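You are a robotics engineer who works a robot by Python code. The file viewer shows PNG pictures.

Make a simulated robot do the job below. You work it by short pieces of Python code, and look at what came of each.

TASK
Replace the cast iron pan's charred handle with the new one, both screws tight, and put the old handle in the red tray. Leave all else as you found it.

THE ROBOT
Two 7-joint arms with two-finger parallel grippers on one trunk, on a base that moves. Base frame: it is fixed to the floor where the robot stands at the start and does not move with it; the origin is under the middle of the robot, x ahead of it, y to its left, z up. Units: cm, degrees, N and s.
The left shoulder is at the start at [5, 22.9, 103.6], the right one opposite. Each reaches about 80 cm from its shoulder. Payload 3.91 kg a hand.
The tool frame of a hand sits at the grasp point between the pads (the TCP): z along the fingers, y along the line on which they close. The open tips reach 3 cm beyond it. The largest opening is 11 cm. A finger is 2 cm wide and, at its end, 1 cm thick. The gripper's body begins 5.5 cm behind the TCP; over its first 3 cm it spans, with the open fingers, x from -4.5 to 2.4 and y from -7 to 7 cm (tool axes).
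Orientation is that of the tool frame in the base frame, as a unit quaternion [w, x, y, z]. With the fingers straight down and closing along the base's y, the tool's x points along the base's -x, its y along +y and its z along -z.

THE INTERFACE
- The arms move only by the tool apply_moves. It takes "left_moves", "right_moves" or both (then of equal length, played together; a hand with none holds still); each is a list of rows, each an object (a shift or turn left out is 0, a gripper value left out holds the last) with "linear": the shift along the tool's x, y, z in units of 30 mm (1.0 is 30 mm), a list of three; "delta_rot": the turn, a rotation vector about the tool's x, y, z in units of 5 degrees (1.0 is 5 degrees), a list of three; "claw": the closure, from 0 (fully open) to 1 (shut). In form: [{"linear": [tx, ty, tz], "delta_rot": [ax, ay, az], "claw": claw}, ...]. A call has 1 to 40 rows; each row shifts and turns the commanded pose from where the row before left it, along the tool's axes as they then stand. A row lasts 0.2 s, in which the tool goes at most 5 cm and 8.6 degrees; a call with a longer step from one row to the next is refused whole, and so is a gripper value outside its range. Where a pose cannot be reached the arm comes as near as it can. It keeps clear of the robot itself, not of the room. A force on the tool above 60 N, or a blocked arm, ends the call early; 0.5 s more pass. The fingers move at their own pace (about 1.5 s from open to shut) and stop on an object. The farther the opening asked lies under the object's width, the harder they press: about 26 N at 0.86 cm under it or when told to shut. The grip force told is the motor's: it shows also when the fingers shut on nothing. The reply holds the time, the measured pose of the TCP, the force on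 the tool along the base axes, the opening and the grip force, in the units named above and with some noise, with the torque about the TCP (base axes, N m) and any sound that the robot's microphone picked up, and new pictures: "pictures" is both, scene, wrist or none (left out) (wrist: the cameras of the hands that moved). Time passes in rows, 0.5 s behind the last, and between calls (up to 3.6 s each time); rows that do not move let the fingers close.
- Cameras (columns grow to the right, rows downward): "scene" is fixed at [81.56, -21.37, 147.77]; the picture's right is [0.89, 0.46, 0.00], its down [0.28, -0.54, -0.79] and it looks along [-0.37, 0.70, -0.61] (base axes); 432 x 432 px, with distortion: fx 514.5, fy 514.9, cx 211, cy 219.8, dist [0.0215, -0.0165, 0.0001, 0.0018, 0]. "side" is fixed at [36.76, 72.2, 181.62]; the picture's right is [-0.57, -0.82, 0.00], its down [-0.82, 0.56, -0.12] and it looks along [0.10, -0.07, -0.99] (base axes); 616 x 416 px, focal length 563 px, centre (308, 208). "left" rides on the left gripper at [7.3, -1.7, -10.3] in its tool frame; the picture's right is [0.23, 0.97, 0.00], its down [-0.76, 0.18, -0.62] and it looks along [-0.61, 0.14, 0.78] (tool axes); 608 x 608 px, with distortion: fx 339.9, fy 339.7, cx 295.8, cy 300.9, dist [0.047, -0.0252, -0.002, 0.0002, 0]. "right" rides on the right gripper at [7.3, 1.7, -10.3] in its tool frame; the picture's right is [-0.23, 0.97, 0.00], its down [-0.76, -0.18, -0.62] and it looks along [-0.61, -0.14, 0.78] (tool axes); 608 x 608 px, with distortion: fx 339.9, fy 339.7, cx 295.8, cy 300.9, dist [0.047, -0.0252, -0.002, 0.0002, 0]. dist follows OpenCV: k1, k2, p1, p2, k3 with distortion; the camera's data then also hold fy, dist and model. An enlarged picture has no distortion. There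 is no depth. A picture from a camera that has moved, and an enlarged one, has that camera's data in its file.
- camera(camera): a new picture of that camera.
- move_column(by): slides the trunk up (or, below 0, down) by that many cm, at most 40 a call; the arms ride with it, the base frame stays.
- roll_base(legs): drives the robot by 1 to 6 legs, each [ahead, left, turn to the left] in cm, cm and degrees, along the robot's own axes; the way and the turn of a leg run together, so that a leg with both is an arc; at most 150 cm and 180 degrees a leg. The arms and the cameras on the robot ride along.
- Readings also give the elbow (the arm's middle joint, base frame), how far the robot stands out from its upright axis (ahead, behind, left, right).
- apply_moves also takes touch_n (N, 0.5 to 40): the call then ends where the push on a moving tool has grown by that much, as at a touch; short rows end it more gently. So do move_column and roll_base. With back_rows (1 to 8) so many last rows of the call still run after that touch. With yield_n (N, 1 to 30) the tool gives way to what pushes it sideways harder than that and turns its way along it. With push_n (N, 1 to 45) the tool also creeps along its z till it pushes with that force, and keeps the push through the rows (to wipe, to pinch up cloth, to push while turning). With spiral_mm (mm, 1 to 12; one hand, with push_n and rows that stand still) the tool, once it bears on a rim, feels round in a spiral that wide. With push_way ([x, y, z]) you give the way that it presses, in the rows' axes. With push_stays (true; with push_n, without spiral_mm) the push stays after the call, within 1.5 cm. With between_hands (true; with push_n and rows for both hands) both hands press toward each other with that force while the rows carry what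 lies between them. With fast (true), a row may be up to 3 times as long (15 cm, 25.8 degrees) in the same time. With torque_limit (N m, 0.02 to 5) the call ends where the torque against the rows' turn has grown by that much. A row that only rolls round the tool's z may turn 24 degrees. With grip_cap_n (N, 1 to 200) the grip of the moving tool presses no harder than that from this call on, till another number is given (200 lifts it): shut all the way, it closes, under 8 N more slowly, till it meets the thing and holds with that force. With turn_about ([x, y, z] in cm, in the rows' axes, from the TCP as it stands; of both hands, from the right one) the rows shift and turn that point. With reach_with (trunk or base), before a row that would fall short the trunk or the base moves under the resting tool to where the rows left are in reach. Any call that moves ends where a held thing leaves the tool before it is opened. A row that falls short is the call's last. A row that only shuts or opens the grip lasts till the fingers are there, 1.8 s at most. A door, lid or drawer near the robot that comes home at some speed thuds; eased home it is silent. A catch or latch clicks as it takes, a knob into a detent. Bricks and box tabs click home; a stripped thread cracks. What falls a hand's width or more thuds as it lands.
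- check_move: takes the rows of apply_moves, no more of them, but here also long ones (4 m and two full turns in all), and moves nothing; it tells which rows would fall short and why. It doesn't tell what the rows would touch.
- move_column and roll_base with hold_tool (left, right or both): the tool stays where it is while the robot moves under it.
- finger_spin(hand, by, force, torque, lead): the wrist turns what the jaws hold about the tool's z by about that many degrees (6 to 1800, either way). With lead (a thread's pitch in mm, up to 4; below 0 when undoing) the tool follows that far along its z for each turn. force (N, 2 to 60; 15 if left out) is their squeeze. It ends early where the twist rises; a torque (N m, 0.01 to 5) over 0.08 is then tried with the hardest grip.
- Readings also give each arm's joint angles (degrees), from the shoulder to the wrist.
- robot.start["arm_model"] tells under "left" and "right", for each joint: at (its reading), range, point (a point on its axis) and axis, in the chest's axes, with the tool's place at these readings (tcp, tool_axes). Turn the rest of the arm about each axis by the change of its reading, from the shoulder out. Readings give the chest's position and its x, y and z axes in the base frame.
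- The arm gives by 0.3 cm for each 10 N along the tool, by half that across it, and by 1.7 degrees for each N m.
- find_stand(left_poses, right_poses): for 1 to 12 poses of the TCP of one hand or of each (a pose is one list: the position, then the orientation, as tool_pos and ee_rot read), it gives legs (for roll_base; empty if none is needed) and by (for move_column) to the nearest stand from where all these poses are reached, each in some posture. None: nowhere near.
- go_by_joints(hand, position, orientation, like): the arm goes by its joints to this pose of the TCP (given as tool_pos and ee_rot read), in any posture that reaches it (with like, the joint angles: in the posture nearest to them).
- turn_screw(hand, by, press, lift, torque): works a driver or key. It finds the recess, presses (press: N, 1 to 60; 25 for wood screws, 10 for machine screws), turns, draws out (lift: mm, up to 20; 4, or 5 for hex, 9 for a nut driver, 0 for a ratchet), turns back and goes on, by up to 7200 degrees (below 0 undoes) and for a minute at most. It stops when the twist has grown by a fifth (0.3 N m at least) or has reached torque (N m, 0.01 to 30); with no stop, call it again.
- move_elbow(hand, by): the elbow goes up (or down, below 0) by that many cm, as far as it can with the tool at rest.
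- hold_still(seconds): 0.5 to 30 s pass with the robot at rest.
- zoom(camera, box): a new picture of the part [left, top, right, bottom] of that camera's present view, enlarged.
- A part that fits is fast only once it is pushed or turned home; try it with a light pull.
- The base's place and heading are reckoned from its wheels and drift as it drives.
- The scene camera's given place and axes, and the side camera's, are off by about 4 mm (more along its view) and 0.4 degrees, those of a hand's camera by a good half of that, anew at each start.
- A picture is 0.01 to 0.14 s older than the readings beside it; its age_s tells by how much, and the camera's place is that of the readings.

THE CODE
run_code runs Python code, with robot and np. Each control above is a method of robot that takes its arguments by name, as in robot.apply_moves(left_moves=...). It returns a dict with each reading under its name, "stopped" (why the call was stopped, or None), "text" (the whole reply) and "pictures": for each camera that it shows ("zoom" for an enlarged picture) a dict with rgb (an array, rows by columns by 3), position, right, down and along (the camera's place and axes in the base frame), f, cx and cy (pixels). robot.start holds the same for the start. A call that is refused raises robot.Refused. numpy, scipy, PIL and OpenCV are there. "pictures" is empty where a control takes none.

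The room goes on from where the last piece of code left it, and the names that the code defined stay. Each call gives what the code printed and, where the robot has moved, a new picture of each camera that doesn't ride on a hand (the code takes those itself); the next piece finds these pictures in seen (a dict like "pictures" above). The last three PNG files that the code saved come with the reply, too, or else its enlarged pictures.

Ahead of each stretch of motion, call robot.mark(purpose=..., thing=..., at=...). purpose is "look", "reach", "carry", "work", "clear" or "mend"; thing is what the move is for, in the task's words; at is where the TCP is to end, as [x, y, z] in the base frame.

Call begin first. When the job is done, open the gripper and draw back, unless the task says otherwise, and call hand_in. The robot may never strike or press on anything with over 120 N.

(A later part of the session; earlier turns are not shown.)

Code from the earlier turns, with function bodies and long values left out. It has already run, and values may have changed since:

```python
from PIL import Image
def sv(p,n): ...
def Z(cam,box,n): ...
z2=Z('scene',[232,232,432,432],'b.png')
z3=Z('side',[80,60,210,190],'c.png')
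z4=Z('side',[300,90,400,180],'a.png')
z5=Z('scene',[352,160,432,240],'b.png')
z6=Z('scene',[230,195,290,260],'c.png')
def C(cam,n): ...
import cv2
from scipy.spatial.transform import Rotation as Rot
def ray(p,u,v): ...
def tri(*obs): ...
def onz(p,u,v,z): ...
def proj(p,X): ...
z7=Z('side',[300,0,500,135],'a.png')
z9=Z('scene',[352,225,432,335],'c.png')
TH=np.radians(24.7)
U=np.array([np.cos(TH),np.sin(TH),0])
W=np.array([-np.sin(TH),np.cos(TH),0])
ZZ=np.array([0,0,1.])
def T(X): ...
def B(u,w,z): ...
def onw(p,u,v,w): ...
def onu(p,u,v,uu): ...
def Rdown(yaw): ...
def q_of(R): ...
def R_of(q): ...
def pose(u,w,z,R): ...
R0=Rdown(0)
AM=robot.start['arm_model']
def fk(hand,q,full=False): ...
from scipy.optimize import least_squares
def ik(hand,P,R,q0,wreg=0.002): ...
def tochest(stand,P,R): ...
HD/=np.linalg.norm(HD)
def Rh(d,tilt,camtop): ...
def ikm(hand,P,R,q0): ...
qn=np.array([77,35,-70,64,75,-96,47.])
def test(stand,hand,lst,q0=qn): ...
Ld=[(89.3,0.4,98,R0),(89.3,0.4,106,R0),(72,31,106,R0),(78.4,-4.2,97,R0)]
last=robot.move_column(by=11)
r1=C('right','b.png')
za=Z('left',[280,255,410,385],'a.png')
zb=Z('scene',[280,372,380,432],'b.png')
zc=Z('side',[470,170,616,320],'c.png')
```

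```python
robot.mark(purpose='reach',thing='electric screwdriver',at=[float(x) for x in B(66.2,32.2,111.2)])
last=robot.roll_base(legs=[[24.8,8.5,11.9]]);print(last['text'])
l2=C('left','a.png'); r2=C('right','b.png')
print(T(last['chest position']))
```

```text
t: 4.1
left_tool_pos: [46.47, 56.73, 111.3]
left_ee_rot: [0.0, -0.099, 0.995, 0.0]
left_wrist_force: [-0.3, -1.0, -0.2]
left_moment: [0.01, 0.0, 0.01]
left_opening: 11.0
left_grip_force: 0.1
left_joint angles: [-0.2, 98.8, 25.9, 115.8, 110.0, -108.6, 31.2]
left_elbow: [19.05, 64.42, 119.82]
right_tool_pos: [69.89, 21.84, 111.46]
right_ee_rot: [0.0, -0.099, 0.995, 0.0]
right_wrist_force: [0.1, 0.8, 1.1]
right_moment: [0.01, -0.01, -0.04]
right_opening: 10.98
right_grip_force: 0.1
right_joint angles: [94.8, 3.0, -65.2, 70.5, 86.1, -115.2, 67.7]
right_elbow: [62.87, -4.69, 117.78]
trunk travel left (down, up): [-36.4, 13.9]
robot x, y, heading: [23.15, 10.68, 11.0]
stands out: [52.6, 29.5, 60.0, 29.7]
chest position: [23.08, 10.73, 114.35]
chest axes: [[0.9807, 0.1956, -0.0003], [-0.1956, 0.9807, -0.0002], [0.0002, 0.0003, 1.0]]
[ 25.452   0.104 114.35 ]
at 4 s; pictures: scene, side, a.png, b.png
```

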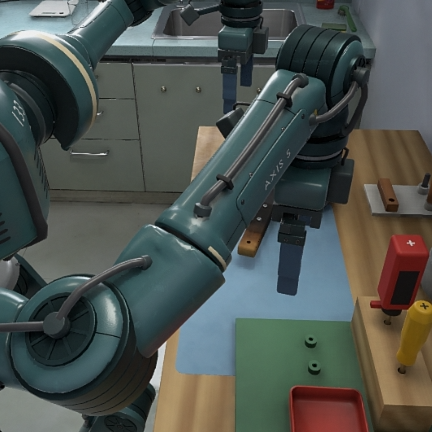

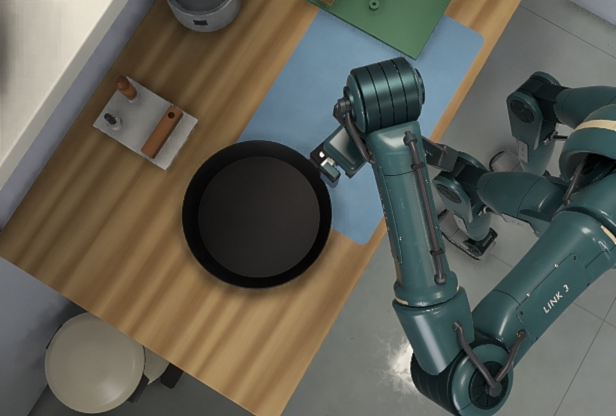

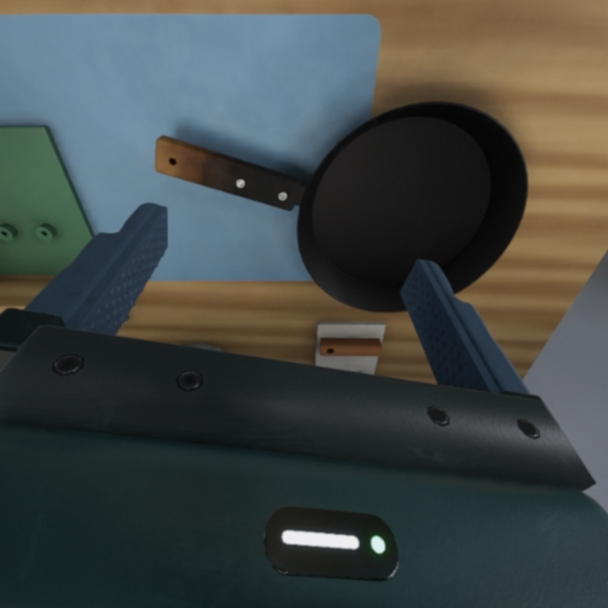

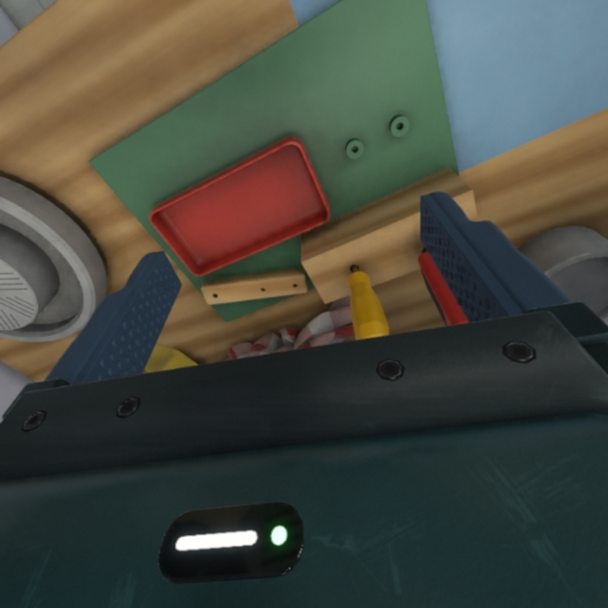

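```python
n1=Z('right',[190,225,320,355],'a.png')
n2=Z('right',[325,85,430,190],'b.png')
n3=Z('left',[150,105,310,265],'c.png')
```

```text
at 4 s; pictures: a.png, b.png, c.png
```

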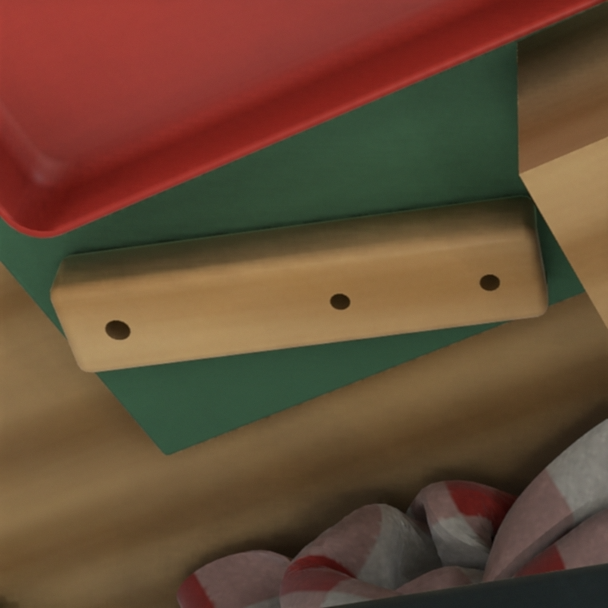

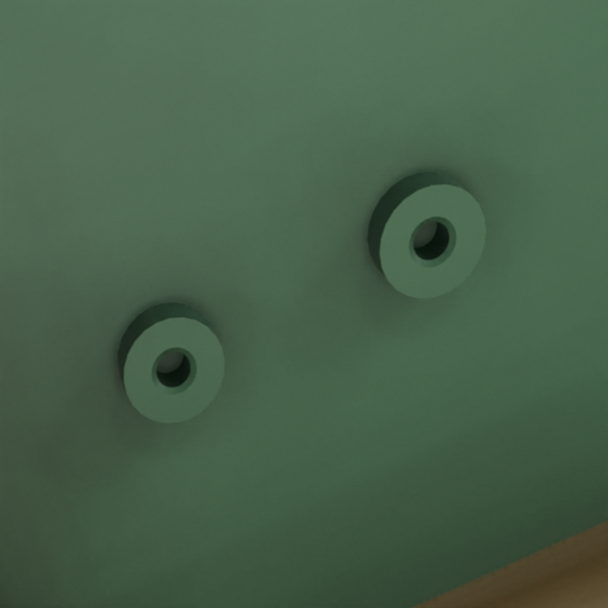

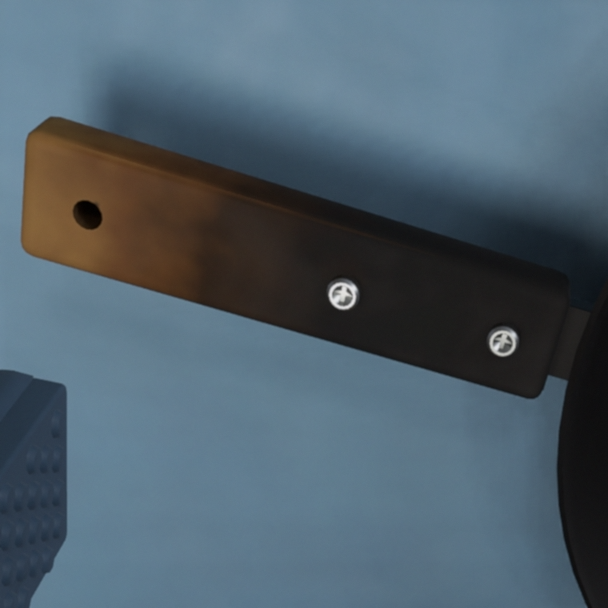

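```python
for z in (82.6,83.0):
  h=[T(onz(n1,*px,z)) for px in ((490,283),(340,301.5),(118,330))];print(z,h,np.linalg.norm(h[0]-h[1]),np.linalg.norm(h[0]-h[2]))
print('new corners',[T(onz(n1,*px,82.7)) for px in ((549,314),(85,374),(50,290),(538,236))])
print('new foot',[T(onz(n1,*px,80.8)) for px in ((66,254),(532,196))])
print('block foot',T(onz(n1,518,42,80.8)),'top',[T(onz(n1,520,176,z)) for z in (86,87,88)])
print('seats',T(onz(n2,432.5,241.5,81.8)),T(onz(n2,174.5,370,81.8)))
for z in (85.8,86,86.2):
  h=[T(onz(n3,503,342,z)),T(onz(n3,343,295,z)),T(onz(n3,87.5,215,z-.35))];print(h,np.linalg.norm((h[0]-h[1])[:2]),np.linalg.norm((h[0]-h[2])[:2]))
print('tray',[T(onz(r2,*px,83)) for px in ((149,213),(298,137),(333,218),(196,279))])
print('from l1',T(onz(za,479,310,86)),T(onz(za,329,299,86)))
print(tri((za,479,310),(n3,503,342)),tri((za,329,299),(n3,343,295)))
ST=(25.45,0.1,11.28-24.7,114.35)
h=[onz(n1,*px,82.8) for px in ((490,283),(340,301.5),(118,330))];ND=h[0]-h[2];ND/=np.linalg.norm(ND);print(np.degrees(np.arctan2(ND@W,ND@U)))
g=T(h[2]+ND*1.0);print(g)
for zc_ in (114,105,98):
  print(zc_);test(ST[:3]+(zc_,),'right',[(g[0],g[1],83.5,Rh(ND,t,False)) for t in (0,35)])
```

```text
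82.6 [array([ 91.29 , -18.812,  82.6  ]), array([ 89.861, -23.247,  82.6  ]), array([ 87.732, -29.986,  82.6  ])] 4.659998722660067 11.72697760933023
83.0 [array([ 91.032, -18.681,  83.   ]), array([ 89.616, -23.071,  83.   ]), array([ 87.51 , -29.741,  83.   ])] 4.61250828981767 11.607467009489916
new corners [array([ 93.091, -17.68 ,  82.7  ]), array([ 88.671, -31.882,  82.7  ]), array([ 85.476, -30.888,  82.7  ]), array([ 90.323, -16.733,  82.7  ])]
new foot [array([ 85.508, -30.805,  80.8  ]), array([ 90.097, -16.783,  80.8  ])]
block foot [ 85.232 -14.887  80.8  ] top [array([ 86.323, -15.426,  86.   ]), array([ 85.753, -15.163,  87.   ]), array([ 85.183, -14.899,  88.   ])]
seats [78.251  0.155 81.8  ] [78.24  -4.871 81.8  ]
[array([72.646, 30.566, 85.8  ]), array([71.291, 26.201, 85.8  ]), array([69.226, 19.534, 85.45 ])] 4.570981381046228 11.550875965349444
[array([72.567, 30.575, 86.   ]), array([71.219, 26.234, 86.   ]), array([69.167, 19.603, 85.65 ])] 4.545352105010088 11.486590686378845
[array([72.488, 30.583, 86.2  ]), array([71.148, 26.267, 86.2  ]), array([69.107, 19.673, 85.85 ])] 4.519722828973945 11.422305457838759
tray [array([ 73.611, -29.561,  83.   ]), array([74.023, -9.801, 83.   ]), array([84.011, -9.976, 83.   ]), array([ 83.913, -30.44 ,  83.   ])]
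from l1 [72.428 30.391 86.   ] [71.085 26.034 86.   ]
(array([53.331, 58.103, 85.648]), [0.063, 0.063]) (array([53.938, 53.546, 85.636]), [0.069, 0.069])
72.33769393415453
[ 87.925 -28.911  82.8  ]
114
   right (np.float64(87.92450200743023), np.float64(-28.910523659814814), 83.5) 2.58 [79, -4, -90, 8, 87, -77, -73]
   right (np.float64(87.92450200743023), np.float64(-28.910523659814814), 83.5) 1.99 [76, 5, -79, 8, 114, -73, -92]
105
   right (np.float64(87.92450200743023), np.float64(-28.910523659814814), 83.5) 1.74 [88, -5, -89, 8, 88, -86, -74]
   right (np.float64(87.92450200743023), np.float64(-28.910523659814814), 83.5) 0.73 [84, 5, -78, 8, 113, -82, -87]
98
   right (np.float64(87.92450200743023), np.float64(-28.910523659814814), 83.5) 1.84 [94, -5, -88, 8, 89, -92, -74]
   right (np.float64(87.92450200743023), np.float64(-28.910523659814814), 83.5) 0.5 [90, 5, -70, 8, 105, -88, -83]
at 4 s; pictures: none, as the robot has not moved
```

```python
zk=Z('side',[410,50,580,280],'a.png')
D1=seen['side']
for z in (35,45,55): print(z,T(onz(D1,433,190,z)),T(onz(D1,507,103,z)),'start',onz(zc,362,115,z),onz(zc,402,157,z))
print('toe',T(onz(D1,490,160,3)))
for st in [(30,0,-11,114),(30.5,0,-9,114),(31,-1,-10,114)]:
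    print(st);test(st,'left',Ld)
    test(st,'right',[(69.2,20.5,85,Rh(HD,t,False)) for t in (0,25,35,45)]+[(88,-28.5,83.5,Rh(ND,t,False)) for t in (0,35)]+[(89.4,-24.5,84,Rh(ND,0,False)),(70.5,24,87,Rh(HD,0,False))])
```

```text
35 [46.853 14.038 35.   ] [ 41.367 -16.721  35.   ] start [18.548 15.927 35.   ] [13.239 15.226 35.   ]
45 [47.993 16.506 45.   ] [ 42.881 -12.154  45.   ] start [19.79  19.765 45.   ] [14.843 19.111 45.   ]
55 [49.133 18.975 55.   ] [44.395 -7.588 55.   ] start [21.032 23.603 55.   ] [16.447 22.997 55.   ]
toe [ 32.206 -11.832   3.   ]
(30, 0, -11, 114)
   left (89.3, 0.4, 98) 0.0 [96, 18, -96, 62, 97, -89, 54]
   left (89.3, 0.4, 106) 0.0 [106, 16, -98, 58, 105, -95, 52]
   left (72, 31, 106) 0.0 [108, 82, -88, 116, 101, -107, 46]
   left (78.4, -4.2, 97) 0.0 [99, 20, -99, 87, 99, -85, 77]
   right (69.2, 20.5, 85) 5.55 [71, -23, -90, 65, 71, -83, 4]
   right (69.2, 20.5, 85) 0.0 [67, -20, -89, 69, 64, -66, 5]
   right (69.2, 20.5, 85) 0.0 [62, -14, -87, 76, 58, -58, 6]
   right (69.2, 20.5, 85) 0.0 [57, -10, -86, 80, 53, -49, 5]
   right (88, -28.5, 83.5) 0.0 [77, 13, -84, 39, 79, -82, -57]
   right (88, -28.5, 83.5) 0.0 [66, 24, -63, 43, 97, -73, -75]
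   right (89.4, -24.5, 84) 0.0 [77, 5, -82, 31, 77, -83, -58]
   right (70.5, 24, 87) 8.61 [75, -23, -90, 66, 74, -80, 5]
(30.5, 0, -9, 114)
   left (89.3, 0.4, 98) 0.0 [96, 15, -96, 60, 97, -89, 54]
   left (89.3, 0.4, 106) 0.0 [105, 13, -98, 56, 105, -95, 51]
   left (72, 31, 106) 0.0 [111, 80, -91, 115, 102, -105, 46]
   left (78.4, -4.2, 97) 0.0 [99, 17, -98, 86, 99, -85, 77]
   right (69.2, 20.5, 85) 4.5 [71, -23, -90, 64, 71, -84, 5]
   right (69.2, 20.5, 85) 0.0 [67, -18, -89, 72, 63, -66, 8]
   right (69.2, 20.5, 85) 0.0 [62, -12, -87, 79, 56, -58, 9]
   right (69.2, 20.5, 85) 0.0 [56, -7, -85, 83, 50, -50, 8]
   right (88, -28.5, 83.5) 0.0 [77, 19, -85, 47, 81, -82, -53]
   right (88, -28.5, 83.5) 0.0 [64, 29, -64, 50, 99, -71, -72]
   right (89.4, -24.5, 84) 0.0 [77, 12, -85, 41, 80, -82, -53]
   right (70.5, 24, 87) 7.55 [75, -23, -90, 65, 74, -81, 6]
(31, -1, -10, 114)
   left (89.3, 0.4, 98) 0.0 [97, 20, -97, 65, 98, -89, 55]
   left (89.3, 0.4, 106) 0.0 [106, 18, -99, 61, 105, -94, 53]
   left (72, 31, 106) 0.0 [107, 83, -86, 117, 101, -107, 45]
   left (78.4, -4.2, 97) 0.0 [99, 21, -99, 90, 99, -85, 78]
   right (69.2, 20.5, 85) 5.67 [71, -23, -90, 66, 70, -84, 6]
   right (69.2, 20.5, 85) 0.0 [66, -21, -89, 70, 63, -66, 7]
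   right (69.2, 20.5, 85) 0.0 [62, -15, -88, 77, 56, -58, 8]
   right (69.2, 20.5, 85) 0.0 [56, -10, -86, 82, 50, -50, 8]
   right (88, -28.5, 83.5) 0.0 [77, 18, -86, 48, 81, -82, -52]
   right (88, -28.5, 83.5) 0.0 [62, 27, -60, 51, 94, -73, -70]
   right (89.4, -24.5, 84) 0.0 [77, 10, -85, 41, 80, -82, -51]
   right (70.5, 24, 87) 8.73 [74, -23, -90, 67, 74, -80, 7]
at 4 s; pictures: a.png
```

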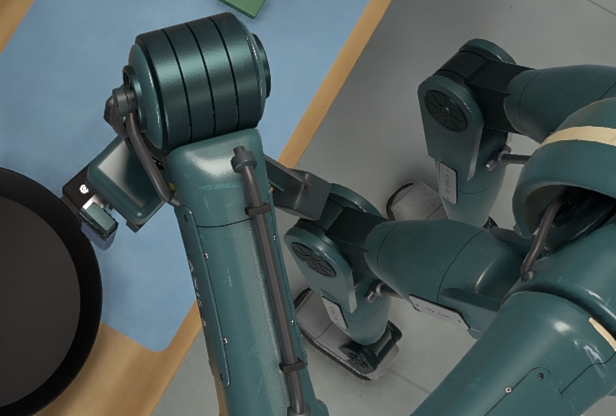

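```python
robot.mark(purpose='reach',thing='electric screwdriver',at=[float(x) for x in B(67.8,37,111.2)])
last=robot.roll_base(legs=[[4.1,2.7,4.4]]);print(last['text'])
l3=C('left','a.png'); r3=C('right','b.png')
ca=last['chest axes'][0];ST=(*T(last['chest position'])[:2],np.degrees(np.arctan2(ca[1],ca[0])-TH),last['chest position'][2]);print(ST)
print('wall',T(onz(r1,195,203,0)),T(onz(r1,20,25,0)))
m1=Z('left',[110,80,290,260],'c.png')
```

```text
t: 6.5
left_tool_pos: [46.48, 57.07, 111.23]
left_ee_rot: [0.0, -0.101, 0.995, 0.0]
left_wrist_force: [0.7, -0.4, -0.1]
left_moment: [0.03, 0.01, 0.02]
left_opening: 11.0
left_grip_force: 0.2
left_joint angles: [-0.2, 98.8, 25.9, 115.8, 110.0, -108.6, 31.2]
left_elbow: [19.24, 64.73, 119.7]
right_tool_pos: [70.0, 22.32, 111.48]
right_ee_rot: [0.001, -0.101, 0.995, 0.0]
right_wrist_force: [0.2, 0.2, 0.0]
right_moment: [-0.02, 0.01, -0.02]
right_opening: 10.98
right_grip_force: 0.1
right_joint angles: [94.8, 3.0, -65.2, 70.5, 86.1, -115.2, 67.7]
right_elbow: [63.09, -4.02, 118.05]
trunk travel left (down, up): [-36.4, 13.9]
robot x, y, heading: [23.42, 10.61, 11.5]
stands out: [52.5, 29.5, 59.9, 29.7]
chest position: [23.18, 10.96, 114.47]
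chest axes: [[0.9796, 0.2008, 0.0], [-0.2008, 0.9796, 0.0], [0.0, 0.0, 1.0]]
stops so far: 1
stopped in leg 1: the robot was blocked (the scanner: something stands in the base's way); the commanded pose is now the measured one
(np.float64(25.639042683929212), np.float64(0.27109085498391366), np.float64(-13.115884120367872), 114.47)
wall [ 55.445 -74.319   0.   ] [ -7.95  -73.773   0.   ]
at 6 s; pictures: scene, side, a.png, b.png, c.png
```

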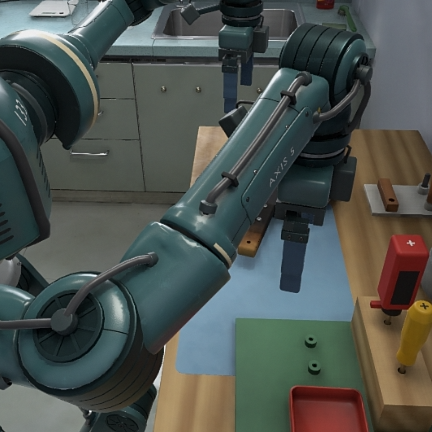

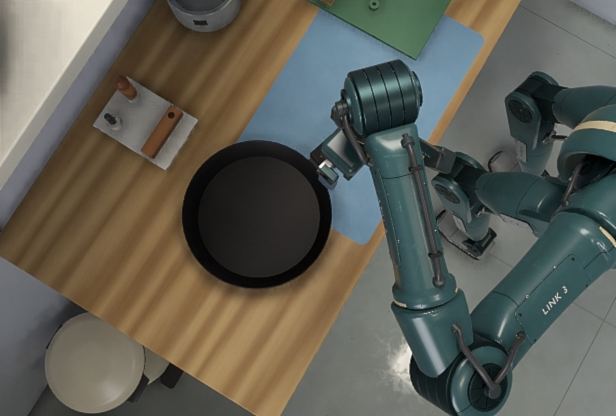

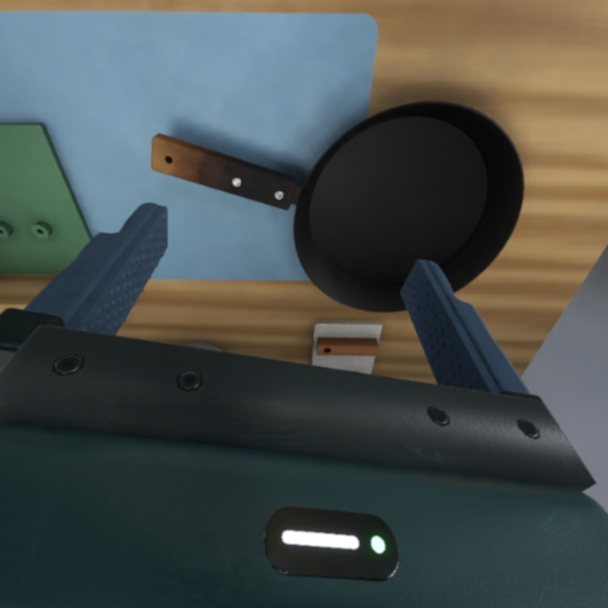

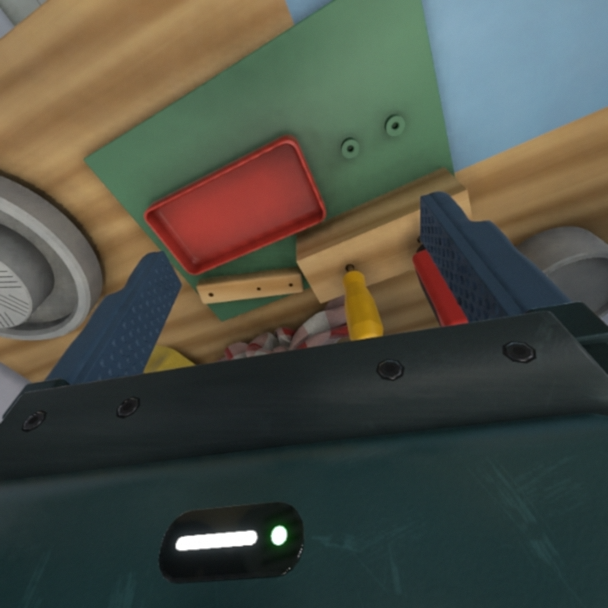

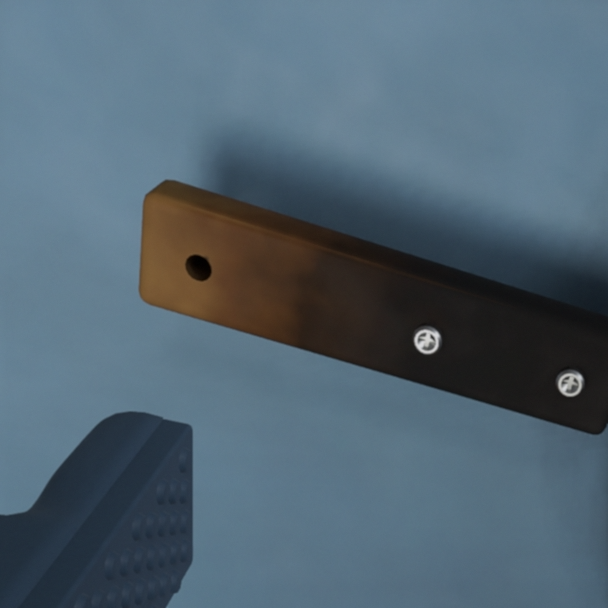

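```python
from scipy.spatial.transform import Slerp
def state(n=6):
    rs=[robot.zoom(camera='scene',box=[0,0,100,100]) for _ in range(n)]
    return rs
rs=state(3);print([k for k in rs[0]]);print([ (r.get('left_tool_pos'),r.get('t')) for r in rs])
def cur(hand,r=None):
    r=r or last;return np.array(r[hand+'_tool_pos'],float),R_of(r[hand+'_ee_rot'])
def dense(P0,Ra,wps,blend=3.0):
    Ps=[P0]+[np.array(w[0],float) for w in wps];Rs=[Ra]+[w[1] for w in wps]
    L=[max(np.linalg.norm(Ps[i+1]-Ps[i]),np.degrees(Rot.from_matrix(Rs[i].T@Rs[i+1]).magnitude())*0.56,1e-3) for i in range(len(wps))]
    s=np.r_[0,np.cumsum(L)];sl=Slerp(s,Rot.from_matrix(Rs));Ps=np.array(Ps)
    def at(x):
        b=min(blend,x,s[-1]-x);xs=np.clip(x+np.linspace(-b,b,15),0,s[-1])
        return np.array([np.interp(xs,s,Ps[:,k]).mean() for k in range(3)]),sl(xs).mean().as_matrix()
    return at,s[-1]
def prof(n):
    v=np.minimum(1,np.minimum(np.arange(1,n+1)/2.5,np.arange(n,0,-1)/3.0));return np.cumsum(v)/v.sum()
def nrows(L,step):
    n=1
    while L*np.diff(np.r_[0,prof(n)]).max()>step:n+=1
    return n
def rows_for(hand,wps,step=4.0,claw=None,n=None,blend=3.0,start=None):
    P,R=start or cur(hand);at,L=dense(P,R,wps,blend);n=n or nrows(L,step);rows=[]
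    for f in prof(n):
        P2,R2=at(min(f,1)*L);row={'linear':[float(x) for x in R.T@(P2-P)/3.0],'delta_rot':[float(x) for x in np.degrees(Rot.from_matrix(R.T@R2).as_rotvec())/5]}
        if claw is not None:row['claw']=float(claw)
        rows.append(row);P,R=P2,R2
    return rows
def rep(r=None):
    r=r or last
    for h in('left','right'):
        P,R=cur(h,r);print(h,'T',T(P),'z',T(R[:,2]),'x',T(R[:,0]),'F',T(r[h+'_wrist_force']),'M',r[h+'_moment'],'open',r[h+'_opening'],r[h+'_grip_force'],r[h+'_joint angles'])
    print('chest',T(r['chest position']),'stopped:',r['stopped']);print('\n'.join(l for l in r['text'].split('\n') if not l.startswith(('left_','right_','chest','trunk','stands'))))
def Rz(a): return Rot.from_euler('z',a,degrees=True).as_matrix()
def fl(P): return [round(float(x),2) for x in P]
rw=rows_for('left',[(B(89.2,0,109.5),R0)]);print(len(rw),robot.check_move(left_moves=rw)['text'])
Rpark=Rz(-15)@Rh(HD,30,False)
rr=rows_for('right',[(B(58,-19,96),Rpark)]);print(len(rr),robot.check_move(right_moves=rr)['text'])
rw=rows_for('left',[(B(89.2,0,109.5),R0)],n=len(rr));print(robot.check_move(left_moves=rw,right_moves=rr)['text'])
```

```text
['stopped', 'text', '4.33 times; it has an f, cx and cy of its own', 'pictures']
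[(None, None), (None, None), (None, None)]
12 left hand would fall short: row 9, 10, 11, 12 (row 9: joint 1, 2 at its end (1 is at the shoulder); short by 2.4 cm and 1.0 degrees; another posture of the arm reaches the last pose; with reach_with the robot looks for a place from which the rows are in reach)
13 every row is in reach
left hand would fall short: row 10, 11, 12, 13 (row 10: joint 1, 2 at its end (1 is at the shoulder); short by 3.2 cm and 1.0 degrees; another posture of the arm reaches the last pose; with reach_with the robot looks for a place from which the rows are in reach)
at 6 s; pictures: scene, side, 092_zoom.png, 093_zoom.png, 094_zoom.png
```

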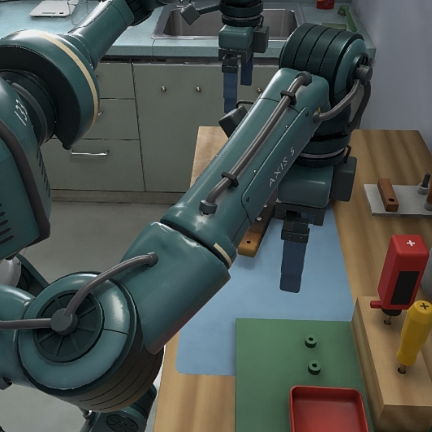

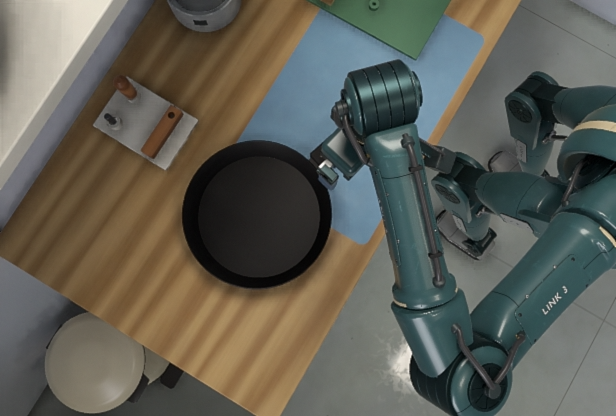

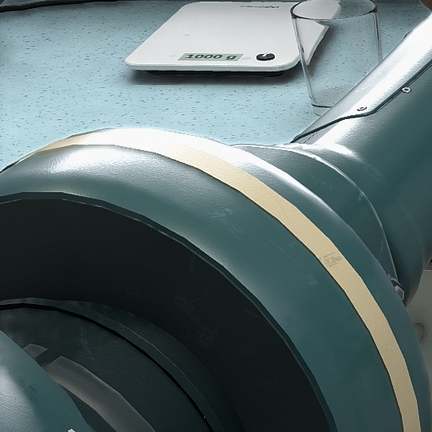

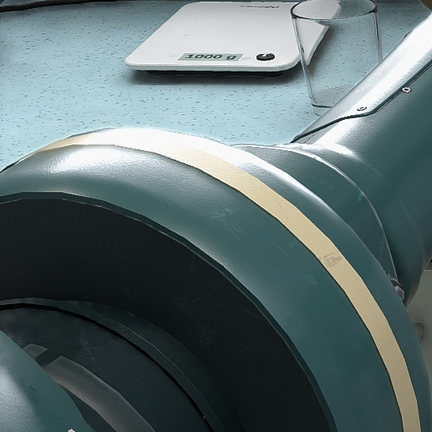

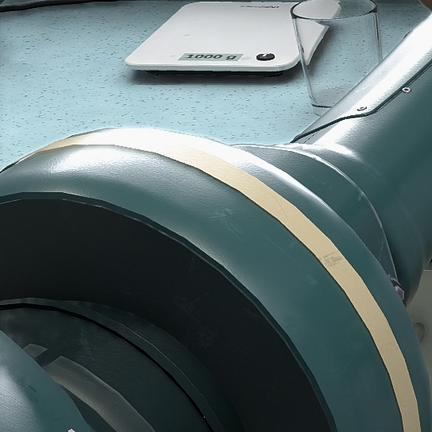

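```python
d1=Z('right',[330,200,470,340],'a.png')
n1b=Z('right',[185,225,315,355],'c.png')
robot.mark(purpose='reach',thing='charred handle',at=fl(B(58,-19,96)))
rr=rows_for('right',[(B(58,-19,96),Rpark)],claw=0.45)
last=robot.apply_moves(right_moves=rr);rep()
r4=C('right','b.png')
P,RR=tochest(ST,B(88.9,-0.9,110),R0);qd,e=ikm('left',P,RR,qn);print(qd,e)
Rc=Rz(np.degrees(TH)+ST[2]);q0=np.array(last['left_joint angles'])
for f in np.linspace(0,1,11):
    p,r,pts=fk('left',q0+(qd-q0)*f,True);print(round(f,1),T(Rc@p+last['chest position']),T(Rc@r[:,2]),T(Rc@pts[3]+last['chest position']))
```

```text
left T [ 66.075  32.426 111.23 ] z [ 0.  0. -1.] x [-0.974  0.227 -0.   ] F [ 0.651 -0.739 -0.2  ] M [-0.02, 0.0, 0.0] open 11.0 0.1 [-0.2, 98.7, 25.9, 115.9, 110.0, -108.6, 31.2]
right T [ 57.763 -19.006  96.06 ] z [ 0.26   0.429 -0.865] x [-0.457 -0.734 -0.502] F [-0.28   0.349  0.7  ] M [0.01, 0.02, 0.0] open 6.09 0.1 [67.8, 58.3, -70.1, 133.5, 81.6, -68.3, 1.6]
chest [ 25.635   0.262 114.52 ] stopped: None
t: 9.5
right joints allow a turn about the tool's z of: [170.0, -170.0]
robot x, y, heading: [23.42, 10.61, 11.5]
stops so far: 1
[ 105.753    7.367  -94.881   34.148  101.181 -101.326   40.34 ] 0.0006854800003777767
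0.0 [ 65.88   32.341 111.303] [-0.    -0.001 -1.   ] [ 44.393  50.737 120.066]
0.1 [ 68.215  34.208 108.569] [-0.033 -0.209 -0.977] [ 44.552  51.205 115.108]
0.2 [ 70.924  34.029 105.051] [-0.072 -0.389 -0.918] [ 46.233  50.378 110.48 ]
0.3 [ 73.965  31.55  101.549] [-0.13  -0.521 -0.844] [ 49.214  48.317 106.792]
0.4 [77.045 27.026 98.796] [-0.204 -0.594 -0.778] [ 53.083  45.166 104.534]
0.5 [79.791 21.148 97.234] [-0.284 -0.604 -0.744] [ 57.299  41.133 104.006]
0.6 [81.985 14.844 96.966] [-0.347 -0.557 -0.755] [ 61.269  36.471 105.284]
0.7 [83.719  9.019 97.924] [-0.368 -0.459 -0.808] [ 64.427  31.448 108.217]
0.8 [ 85.327   4.33  100.151] [-0.323 -0.325 -0.889] [ 66.313  26.32  112.451]
0.9 [ 87.1     1.057 103.992] [-0.2   -0.167 -0.966] [ 66.627  21.31  117.493]
1.0 [ 88.895  -0.909 110.05 ] [ 0. -0. -1.] [ 65.26   16.592 122.774]
at 9 s; pictures: scene, side, a.png, c.png, b.png
```

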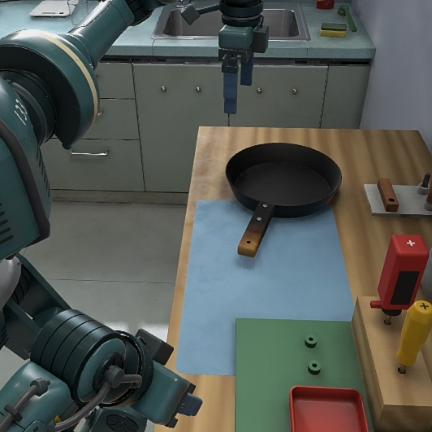

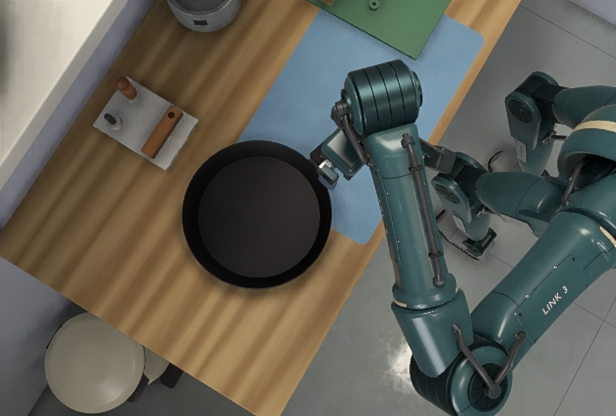

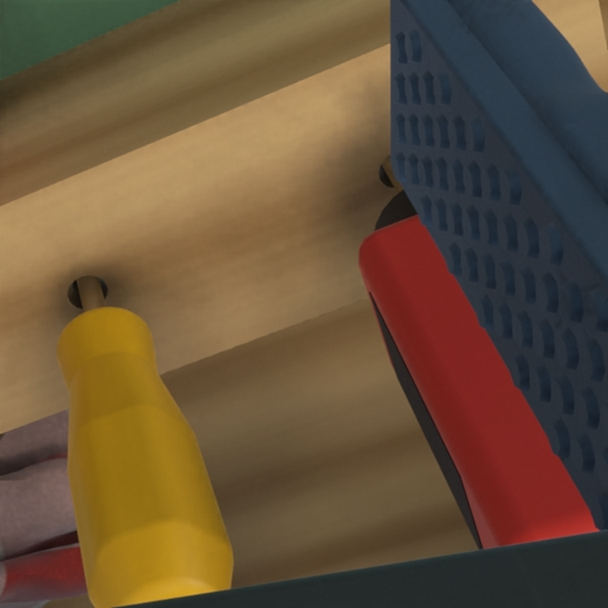

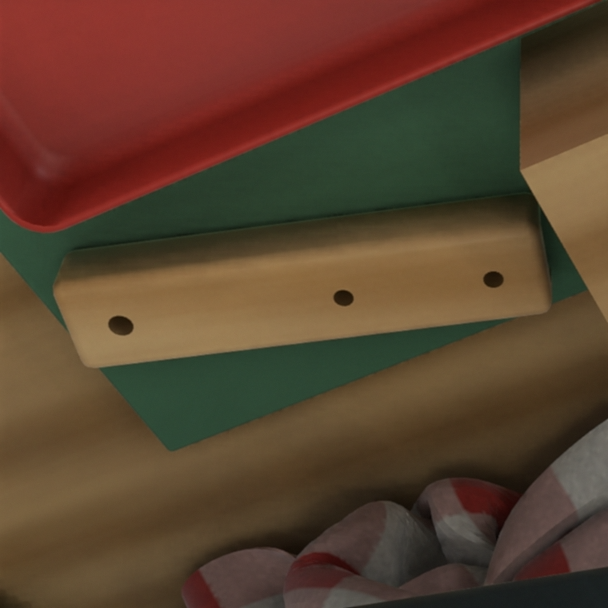

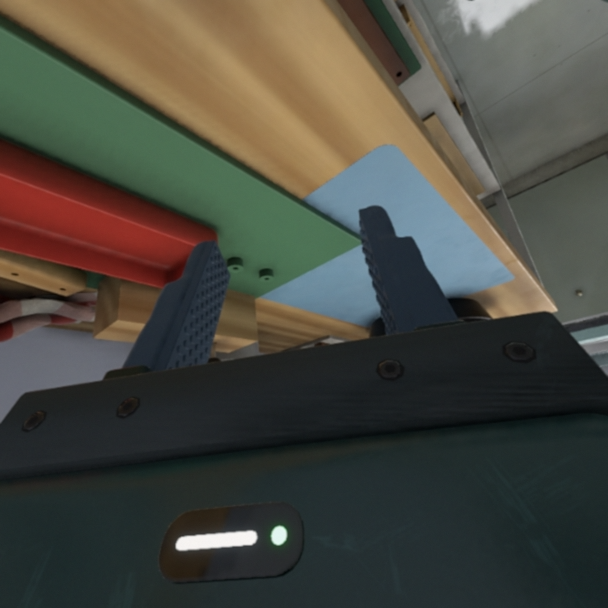

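```python
Pm=B(77,8,110)
P,RR=tochest(ST,Pm,R0);qd,e=ikm('left',P,RR,qn);print(qd,e)
qd,e=ik('left',P,RR,[80,40,-70,90,80,-112,50]);print(qd,e)
for f in np.linspace(0,1,6):
    p,r,pts=fk('left',q0+(qd-q0)*f,True);print(round(f,1),T(Rc@p+last['chest position']),T(Rc@r[:,2]))
robot.mark(purpose='reach',thing='electric screwdriver',at=fl(Pm))
try:
    last=robot.go_by_joints(hand='left',position=fl(Pm),orientation=q_of(R0),like=fl(qd));rep()
    l4=C('left','a.png')
except robot.Refused as e: print('refused',e)
```

```text
[ 116.729   39.072 -101.689   90.517  110.58   -95.369   63.407] 0.00023810710081585408
[  92.159   36.994  -66.274   90.514   92.139 -115.      67.474] 0.00031072296573946977
0.0 [ 65.88   32.341 111.303] [-0.    -0.001 -1.   ]
0.2 [ 67.706  33.326 107.872] [-0.026 -0.187 -0.982]
0.4 [ 70.67   29.767 104.917] [-0.077 -0.313 -0.947]
0.6 [ 73.827  22.877 104.273] [-0.132 -0.329 -0.935]
0.8 [ 75.995  14.883 106.218] [-0.127 -0.217 -0.968]
1.0 [ 76.996   7.991 110.05 ] [ 0. -0. -1.]
left T [ 76.86   8.06 110.01] z [ 0.002 -0.    -1.   ] x [-1.    -0.    -0.002] F [ 0.133  0.049 -0.4  ] M [-0.01, 0.01, 0.02] open 11.0 0.0 [96.7, 38.3, -72.7, 90.7, 95.8, -111.3, 67.4]
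right T [ 57.767 -18.997  96.07 ] z [ 0.261  0.427 -0.866] x [-0.46  -0.733 -0.501] F [-0.084 -0.182  1.   ] M [0.0, 0.01, 0.01] open 6.09 0.0 [68.1, 58.2, -70.0, 133.6, 81.9, -68.6, 1.8]
chest [ 25.79    0.312 114.24 ] stopped: None
t: 13.3
robot x, y, heading: [23.42, 10.61, 11.5]
stops so far: 1
at 13 s; pictures: scene, side, a.png
```

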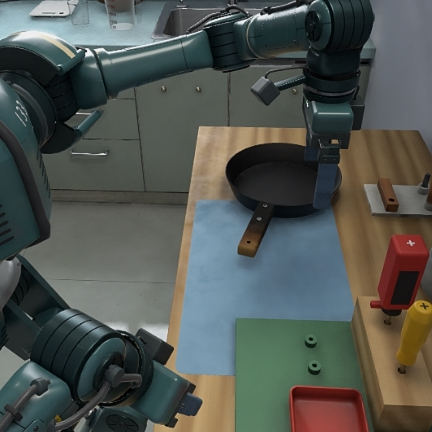

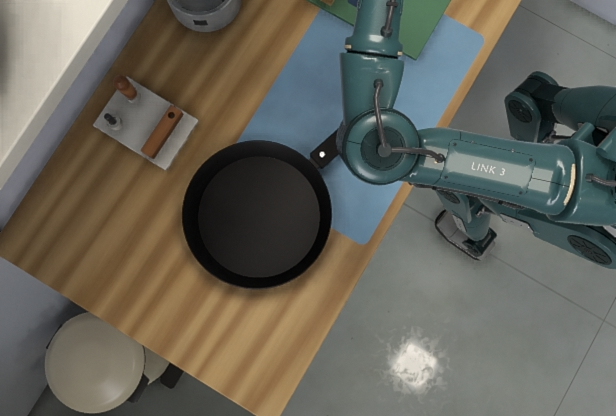

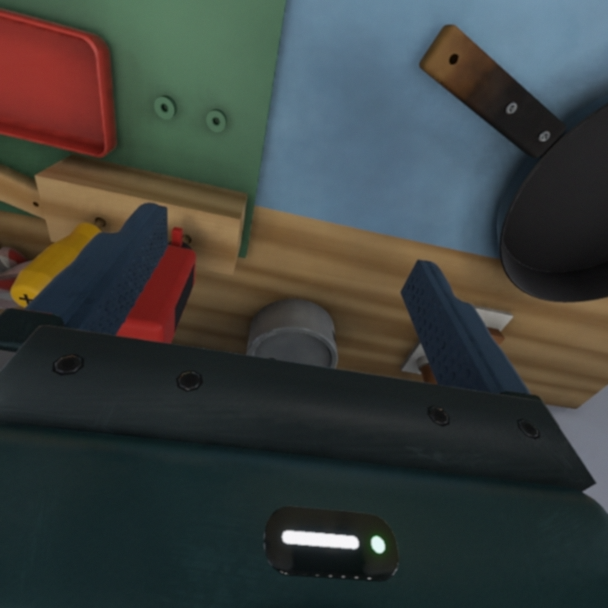

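```python
e1=Z('left',[80,205,230,355],'a.png')
e2=Z('left',[140,62,244,166],'b.png')
e3=Z('left',[430,35,570,175],'c.png')
```

```text
at 13 s; pictures: a.png, b.png, c.png
```

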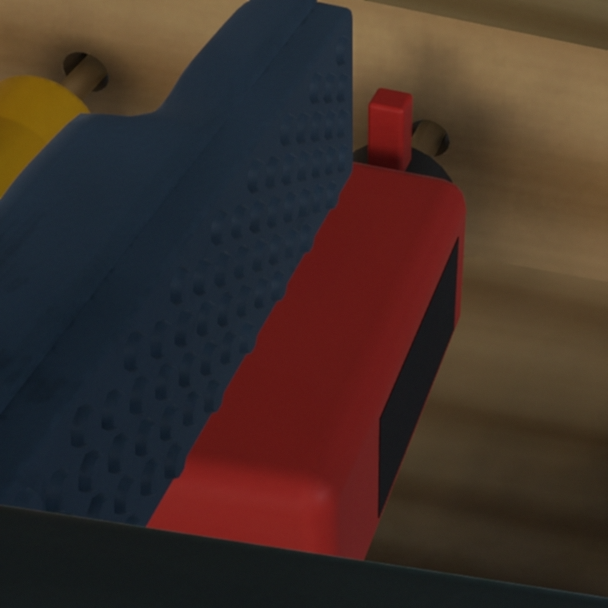

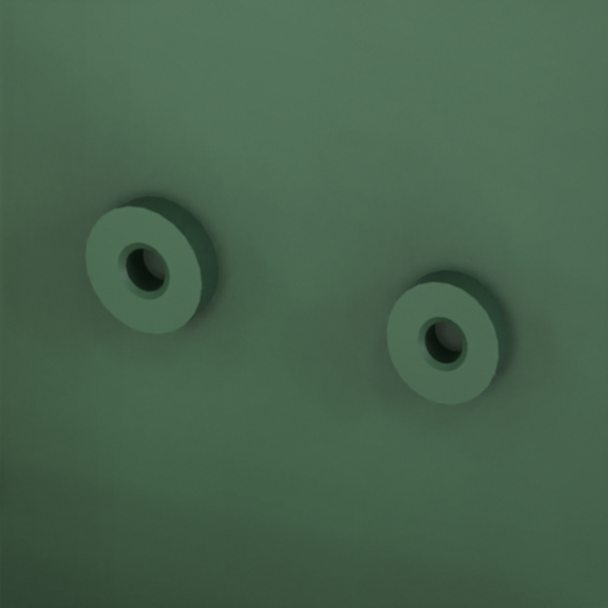

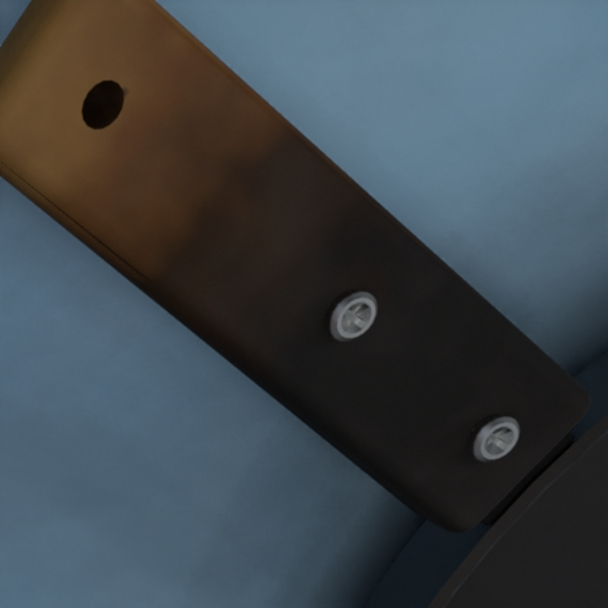

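```python
f1=Z('right',[200,220,304,324],'a.png')
f2=Z('scene',[280,318,352,390],'b.png')
f3=Z('scene',[290,120,390,220],'c.png')
OBS=[]
def ob(p,cam,ep,**k):
    for n,v in k.items(): OBS.append((p,cam,ep,n,v))
ob(z4,'side',0,s1=(179,298),s2=(269,217),hang=(404,98));ob(z6,'scene',0,s1=(250,69),s2=(209,157),hang=(140,312))
ob(za,'left',0,s1=(479,310),s2=(329,299),hang=(98,274));ob(n3,'left',1,s1=(503,342),s2=(343,295),hang=(87.5,215))
ob(m1,'left',2,s1=(570,383),s2=(427,340),hang=(198.5,268));ob(e3,'left',2,s1=(498,439),s2=(355,316),hang=(103,104))
ob(z2,'scene',0,seat1=(171,232),seat2=(179,288),yhole=(367,299));ob(z7,'side',0,seat1=(229,12));ob(zb,'scene',0,seat2=(150,103))
ob(n2,'right',1,seat1=(432.5,241.5),seat2=(174.5,370));ob(e2,'left',2,seat1=(442.5,343.5),seat2=(144,270.5))
ob(z9,'scene',0,dhole=(253,382));ob(e1,'left',2,dhole=(430,139),yhole=(86,73));ob(d1,'right',2,yhole=(87,292))
ob(z5,'scene',0,bh=(214,215));ob(z3,'side',0,bh=(392,177))
CAMS=['scene','side','left','right']
def corr(p,cam,ep,cp,ee):
    A=np.array([p['right'],p['down'],p['along']]).T;c=cp[CAMS.index(cam)]
    pos=np.array(p['position'])+A@c[:3];A=A@Rot.from_rotvec(np.radians(c[3:])).as_matrix()
    if cam in('left','right') and ep>0:
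        e=ee[ep-1];o=B(75,10,0);Rr=Rz(e[2]);pos=Rr@(pos-o)+o+np.r_[e[:2],0];A=Rr@A
    q={k:v for k,v in p.items()};q.update(position=pos,right=A[:,0],down=A[:,1],along=A[:,2]);return q
def toep(X,ep):
    if ep==0:return X
    e=BA['ee'][ep-1];o=B(75,10,0);return Rz(-e[2])@(X-o-np.r_[e[:2],0])+o
def fix(p,cam,ep=None):
    "camera with its errors taken out, in the frame of the present stand"
    q=corr(p,cam,EP if ep is None else ep,BA['cp'],BA['ee']);Rr=Rz(-BA['ee'][EP-1][2])
    q.update(position=toep(q['position'],EP),right=Rr@q['right'],down=Rr@q['down'],along=Rr@q['along']);return q
BA={};PT={}
def bundle(verbose=True):
    names=sorted({o[3] for o in OBS});X0=np.array([tri(*[(o[0],*o[4]) for o in OBS if o[3]==n])[0] for n in names])
    sg=np.array([[.3,.3,.5,.3,.3,.3]]*2+[[.17,.17,.25,.17,.17,.17]]*2)
    def un(x): return x[:24].reshape(4,6),x[24:24+3*EP].reshape(EP,3),x[24+3*EP:].reshape(-1,3)
    def f(x):
        cp,ee,X=un(x);r=[]
        for p,cam,ep,n,v in OBS:
            q=corr(p,cam,ep,cp,ee);Xn=X[names.index(n)];dep=(Xn-q['position'])@q['along']
            r+=list((proj(q,Xn)-v)*dep/q['f']/0.04)
        de=np.diff(np.vstack([[0,0,0],ee]),axis=0)/np.array([[.7,.7,.5],[.15,.15,.15]]+[[.7,.7,.5]]*8)[:EP]
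        return np.r_[r,(cp/sg).ravel(),de.ravel()]
    s=least_squares(f,np.r_[np.zeros(24+3*EP),X0.ravel()]);cp,ee,X=un(s.x);BA.update(cp=cp,ee=ee)
    for n,x in zip(names,X): PT[n]=toep(x,EP)
    if verbose:
        print(cp,ee,'rms',np.sqrt(np.mean(s.fun[:2*len(OBS)]**2))*.04,'max',np.abs(s.fun[:2*len(OBS)]).max()*.04)
        for n in names: print(n,T(PT[n]))
EP=2;bundle()
z9f=fix(z9,'scene');e1f=fix(e1,'left')
print('top',onw(z9f,345,70,T(PT['dhole'])[1]))
print('bar end top -w corner',T(tri((z9f,189,312),(e1f,370,103))[0]),'+w',T(tri((z9f,190,297),(e1f,405,109))[0]))
print('pad +w face',[onw(e1f,*px,T(PT['dhole'])[1]+2) for px in ((458,238),(380,420),(455,325),(379,515))])
print('pad -w face',[onw(z9f,*px,T(PT['dhole'])[1]-2) for px in ((265,311),(302,180),(342,313),(380,181))])
```

```text
[[ 0.129  0.074  0.21  -0.166  0.112  0.151]
 [ 0.144 -0.166  0.066  0.121  0.08   0.223]
 [-0.018 -0.226 -0.531  0.15  -0.006  0.108]
 [ 0.223  0.095  0.207 -0.122  0.171 -0.126]] [[ 0.077 -0.008  0.09 ]
 [ 0.086  0.023  0.146]] rms 0.012767153580770253 max 0.04724019103405822
bh [99.313 37.554 83.119]
dhole [88.888 -0.962 88.08 ]
hang [68.631 19.496 85.568]
s1 [72.085 30.555 85.903]
s2 [70.716 26.17  85.902]
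seat1 [78.436  0.193 82.121]
seat2 [78.436 -4.776 82.177]
yhole [88.955 -9.508 88.103]
top [ 88.673  -0.962 103.63 ]
bar end top -w corner [85.674 -1.366 92.258] +w [85.786 -0.613 92.199]
pad +w face [array([87.775,  1.038, 93.922]), array([ 87.782,   1.038, 100.308]), array([90.408,  1.038, 93.721]), array([ 90.353,   1.038, 100.282])]
pad -w face [array([87.604, -2.962, 94.087]), array([ 87.487,  -2.962, 100.459]), array([90.286, -2.962, 94.114]), array([ 90.044,  -2.962, 100.521])]
at 13 s; pictures: a.png, b.png, c.png
```

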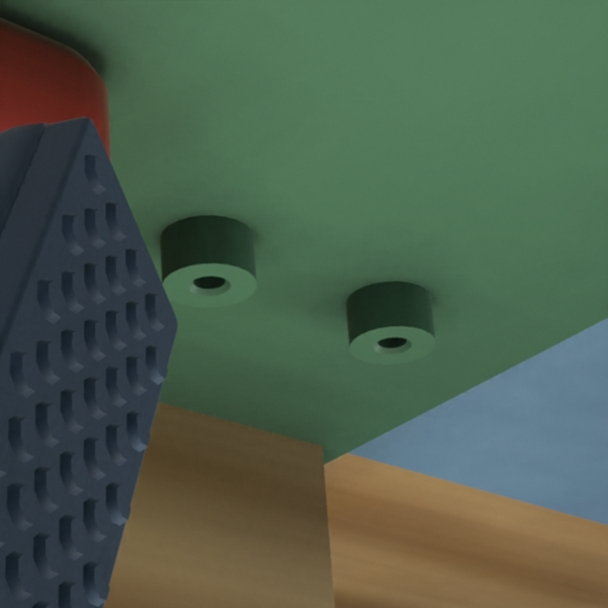

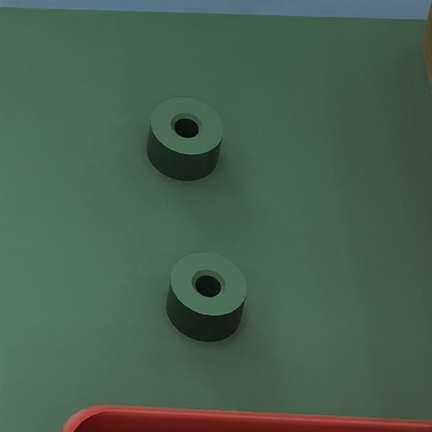

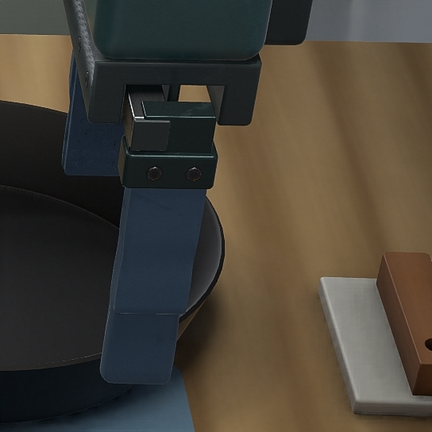

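```python
OBS[:]=[o for o in OBS if not(o[1]=='scene' and o[3].startswith('seat'))]
ob(f1,'right',2,seat2=(209.5,285),seat1=(392.5,345));ob(f2,'scene',0,seat1=(187,125),seat2=(209,283))
bundle()
def mark(p,pts,n,col=(0,255,0)):
    im=np.ascontiguousarray(np.array(p['rgb']).astype('uint8'))
    for X in pts:
        u,v=proj(p,X);cv2.drawMarker(im,(int(round(u)),int(round(v))),col,cv2.MARKER_CROSS,9,1)
    Image.fromarray(im).save(n)
P,R=cur('left')
tips=[P+R@np.array([x,y,3.]) for x in(-1,0,1) for y in(-6.5,-5.5,5.5,6.5)]
mark(fix(f3,'scene'),tips,'a.png')
g1=Z('left',[110,180,214,284],'b.png');g2=Z('left',[370,225,474,329],'c.png')
mark(fix(g1,'left'),tips,'b.png');mark(fix(g2,'left'),tips,'c.png')
```

```text
[[ 0.08   0.052 -0.019 -0.202  0.049  0.272]
 [ 0.183 -0.119 -0.045  0.086  0.115  0.211]
 [-0.031 -0.35  -0.591  0.193 -0.022  0.117]
 [ 0.108  0.043  0.059 -0.084  0.08  -0.125]] [[0.091 0.045 0.155]
 [0.093 0.068 0.181]] rms 0.013231931880799725 max 0.04790842013353441
bh [99.249 37.528 82.946]
dhole [88.791 -1.043 87.934]
hang [68.479 19.462 85.482]
s1 [71.944 30.534 85.812]
s2 [70.571 26.143 85.814]
seat1 [78.288  0.137 82.062]
seat2 [78.3   -4.853 82.054]
yhole [88.857 -9.619 87.967]
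at 13 s; pictures: a.png, b.png, c.png
```

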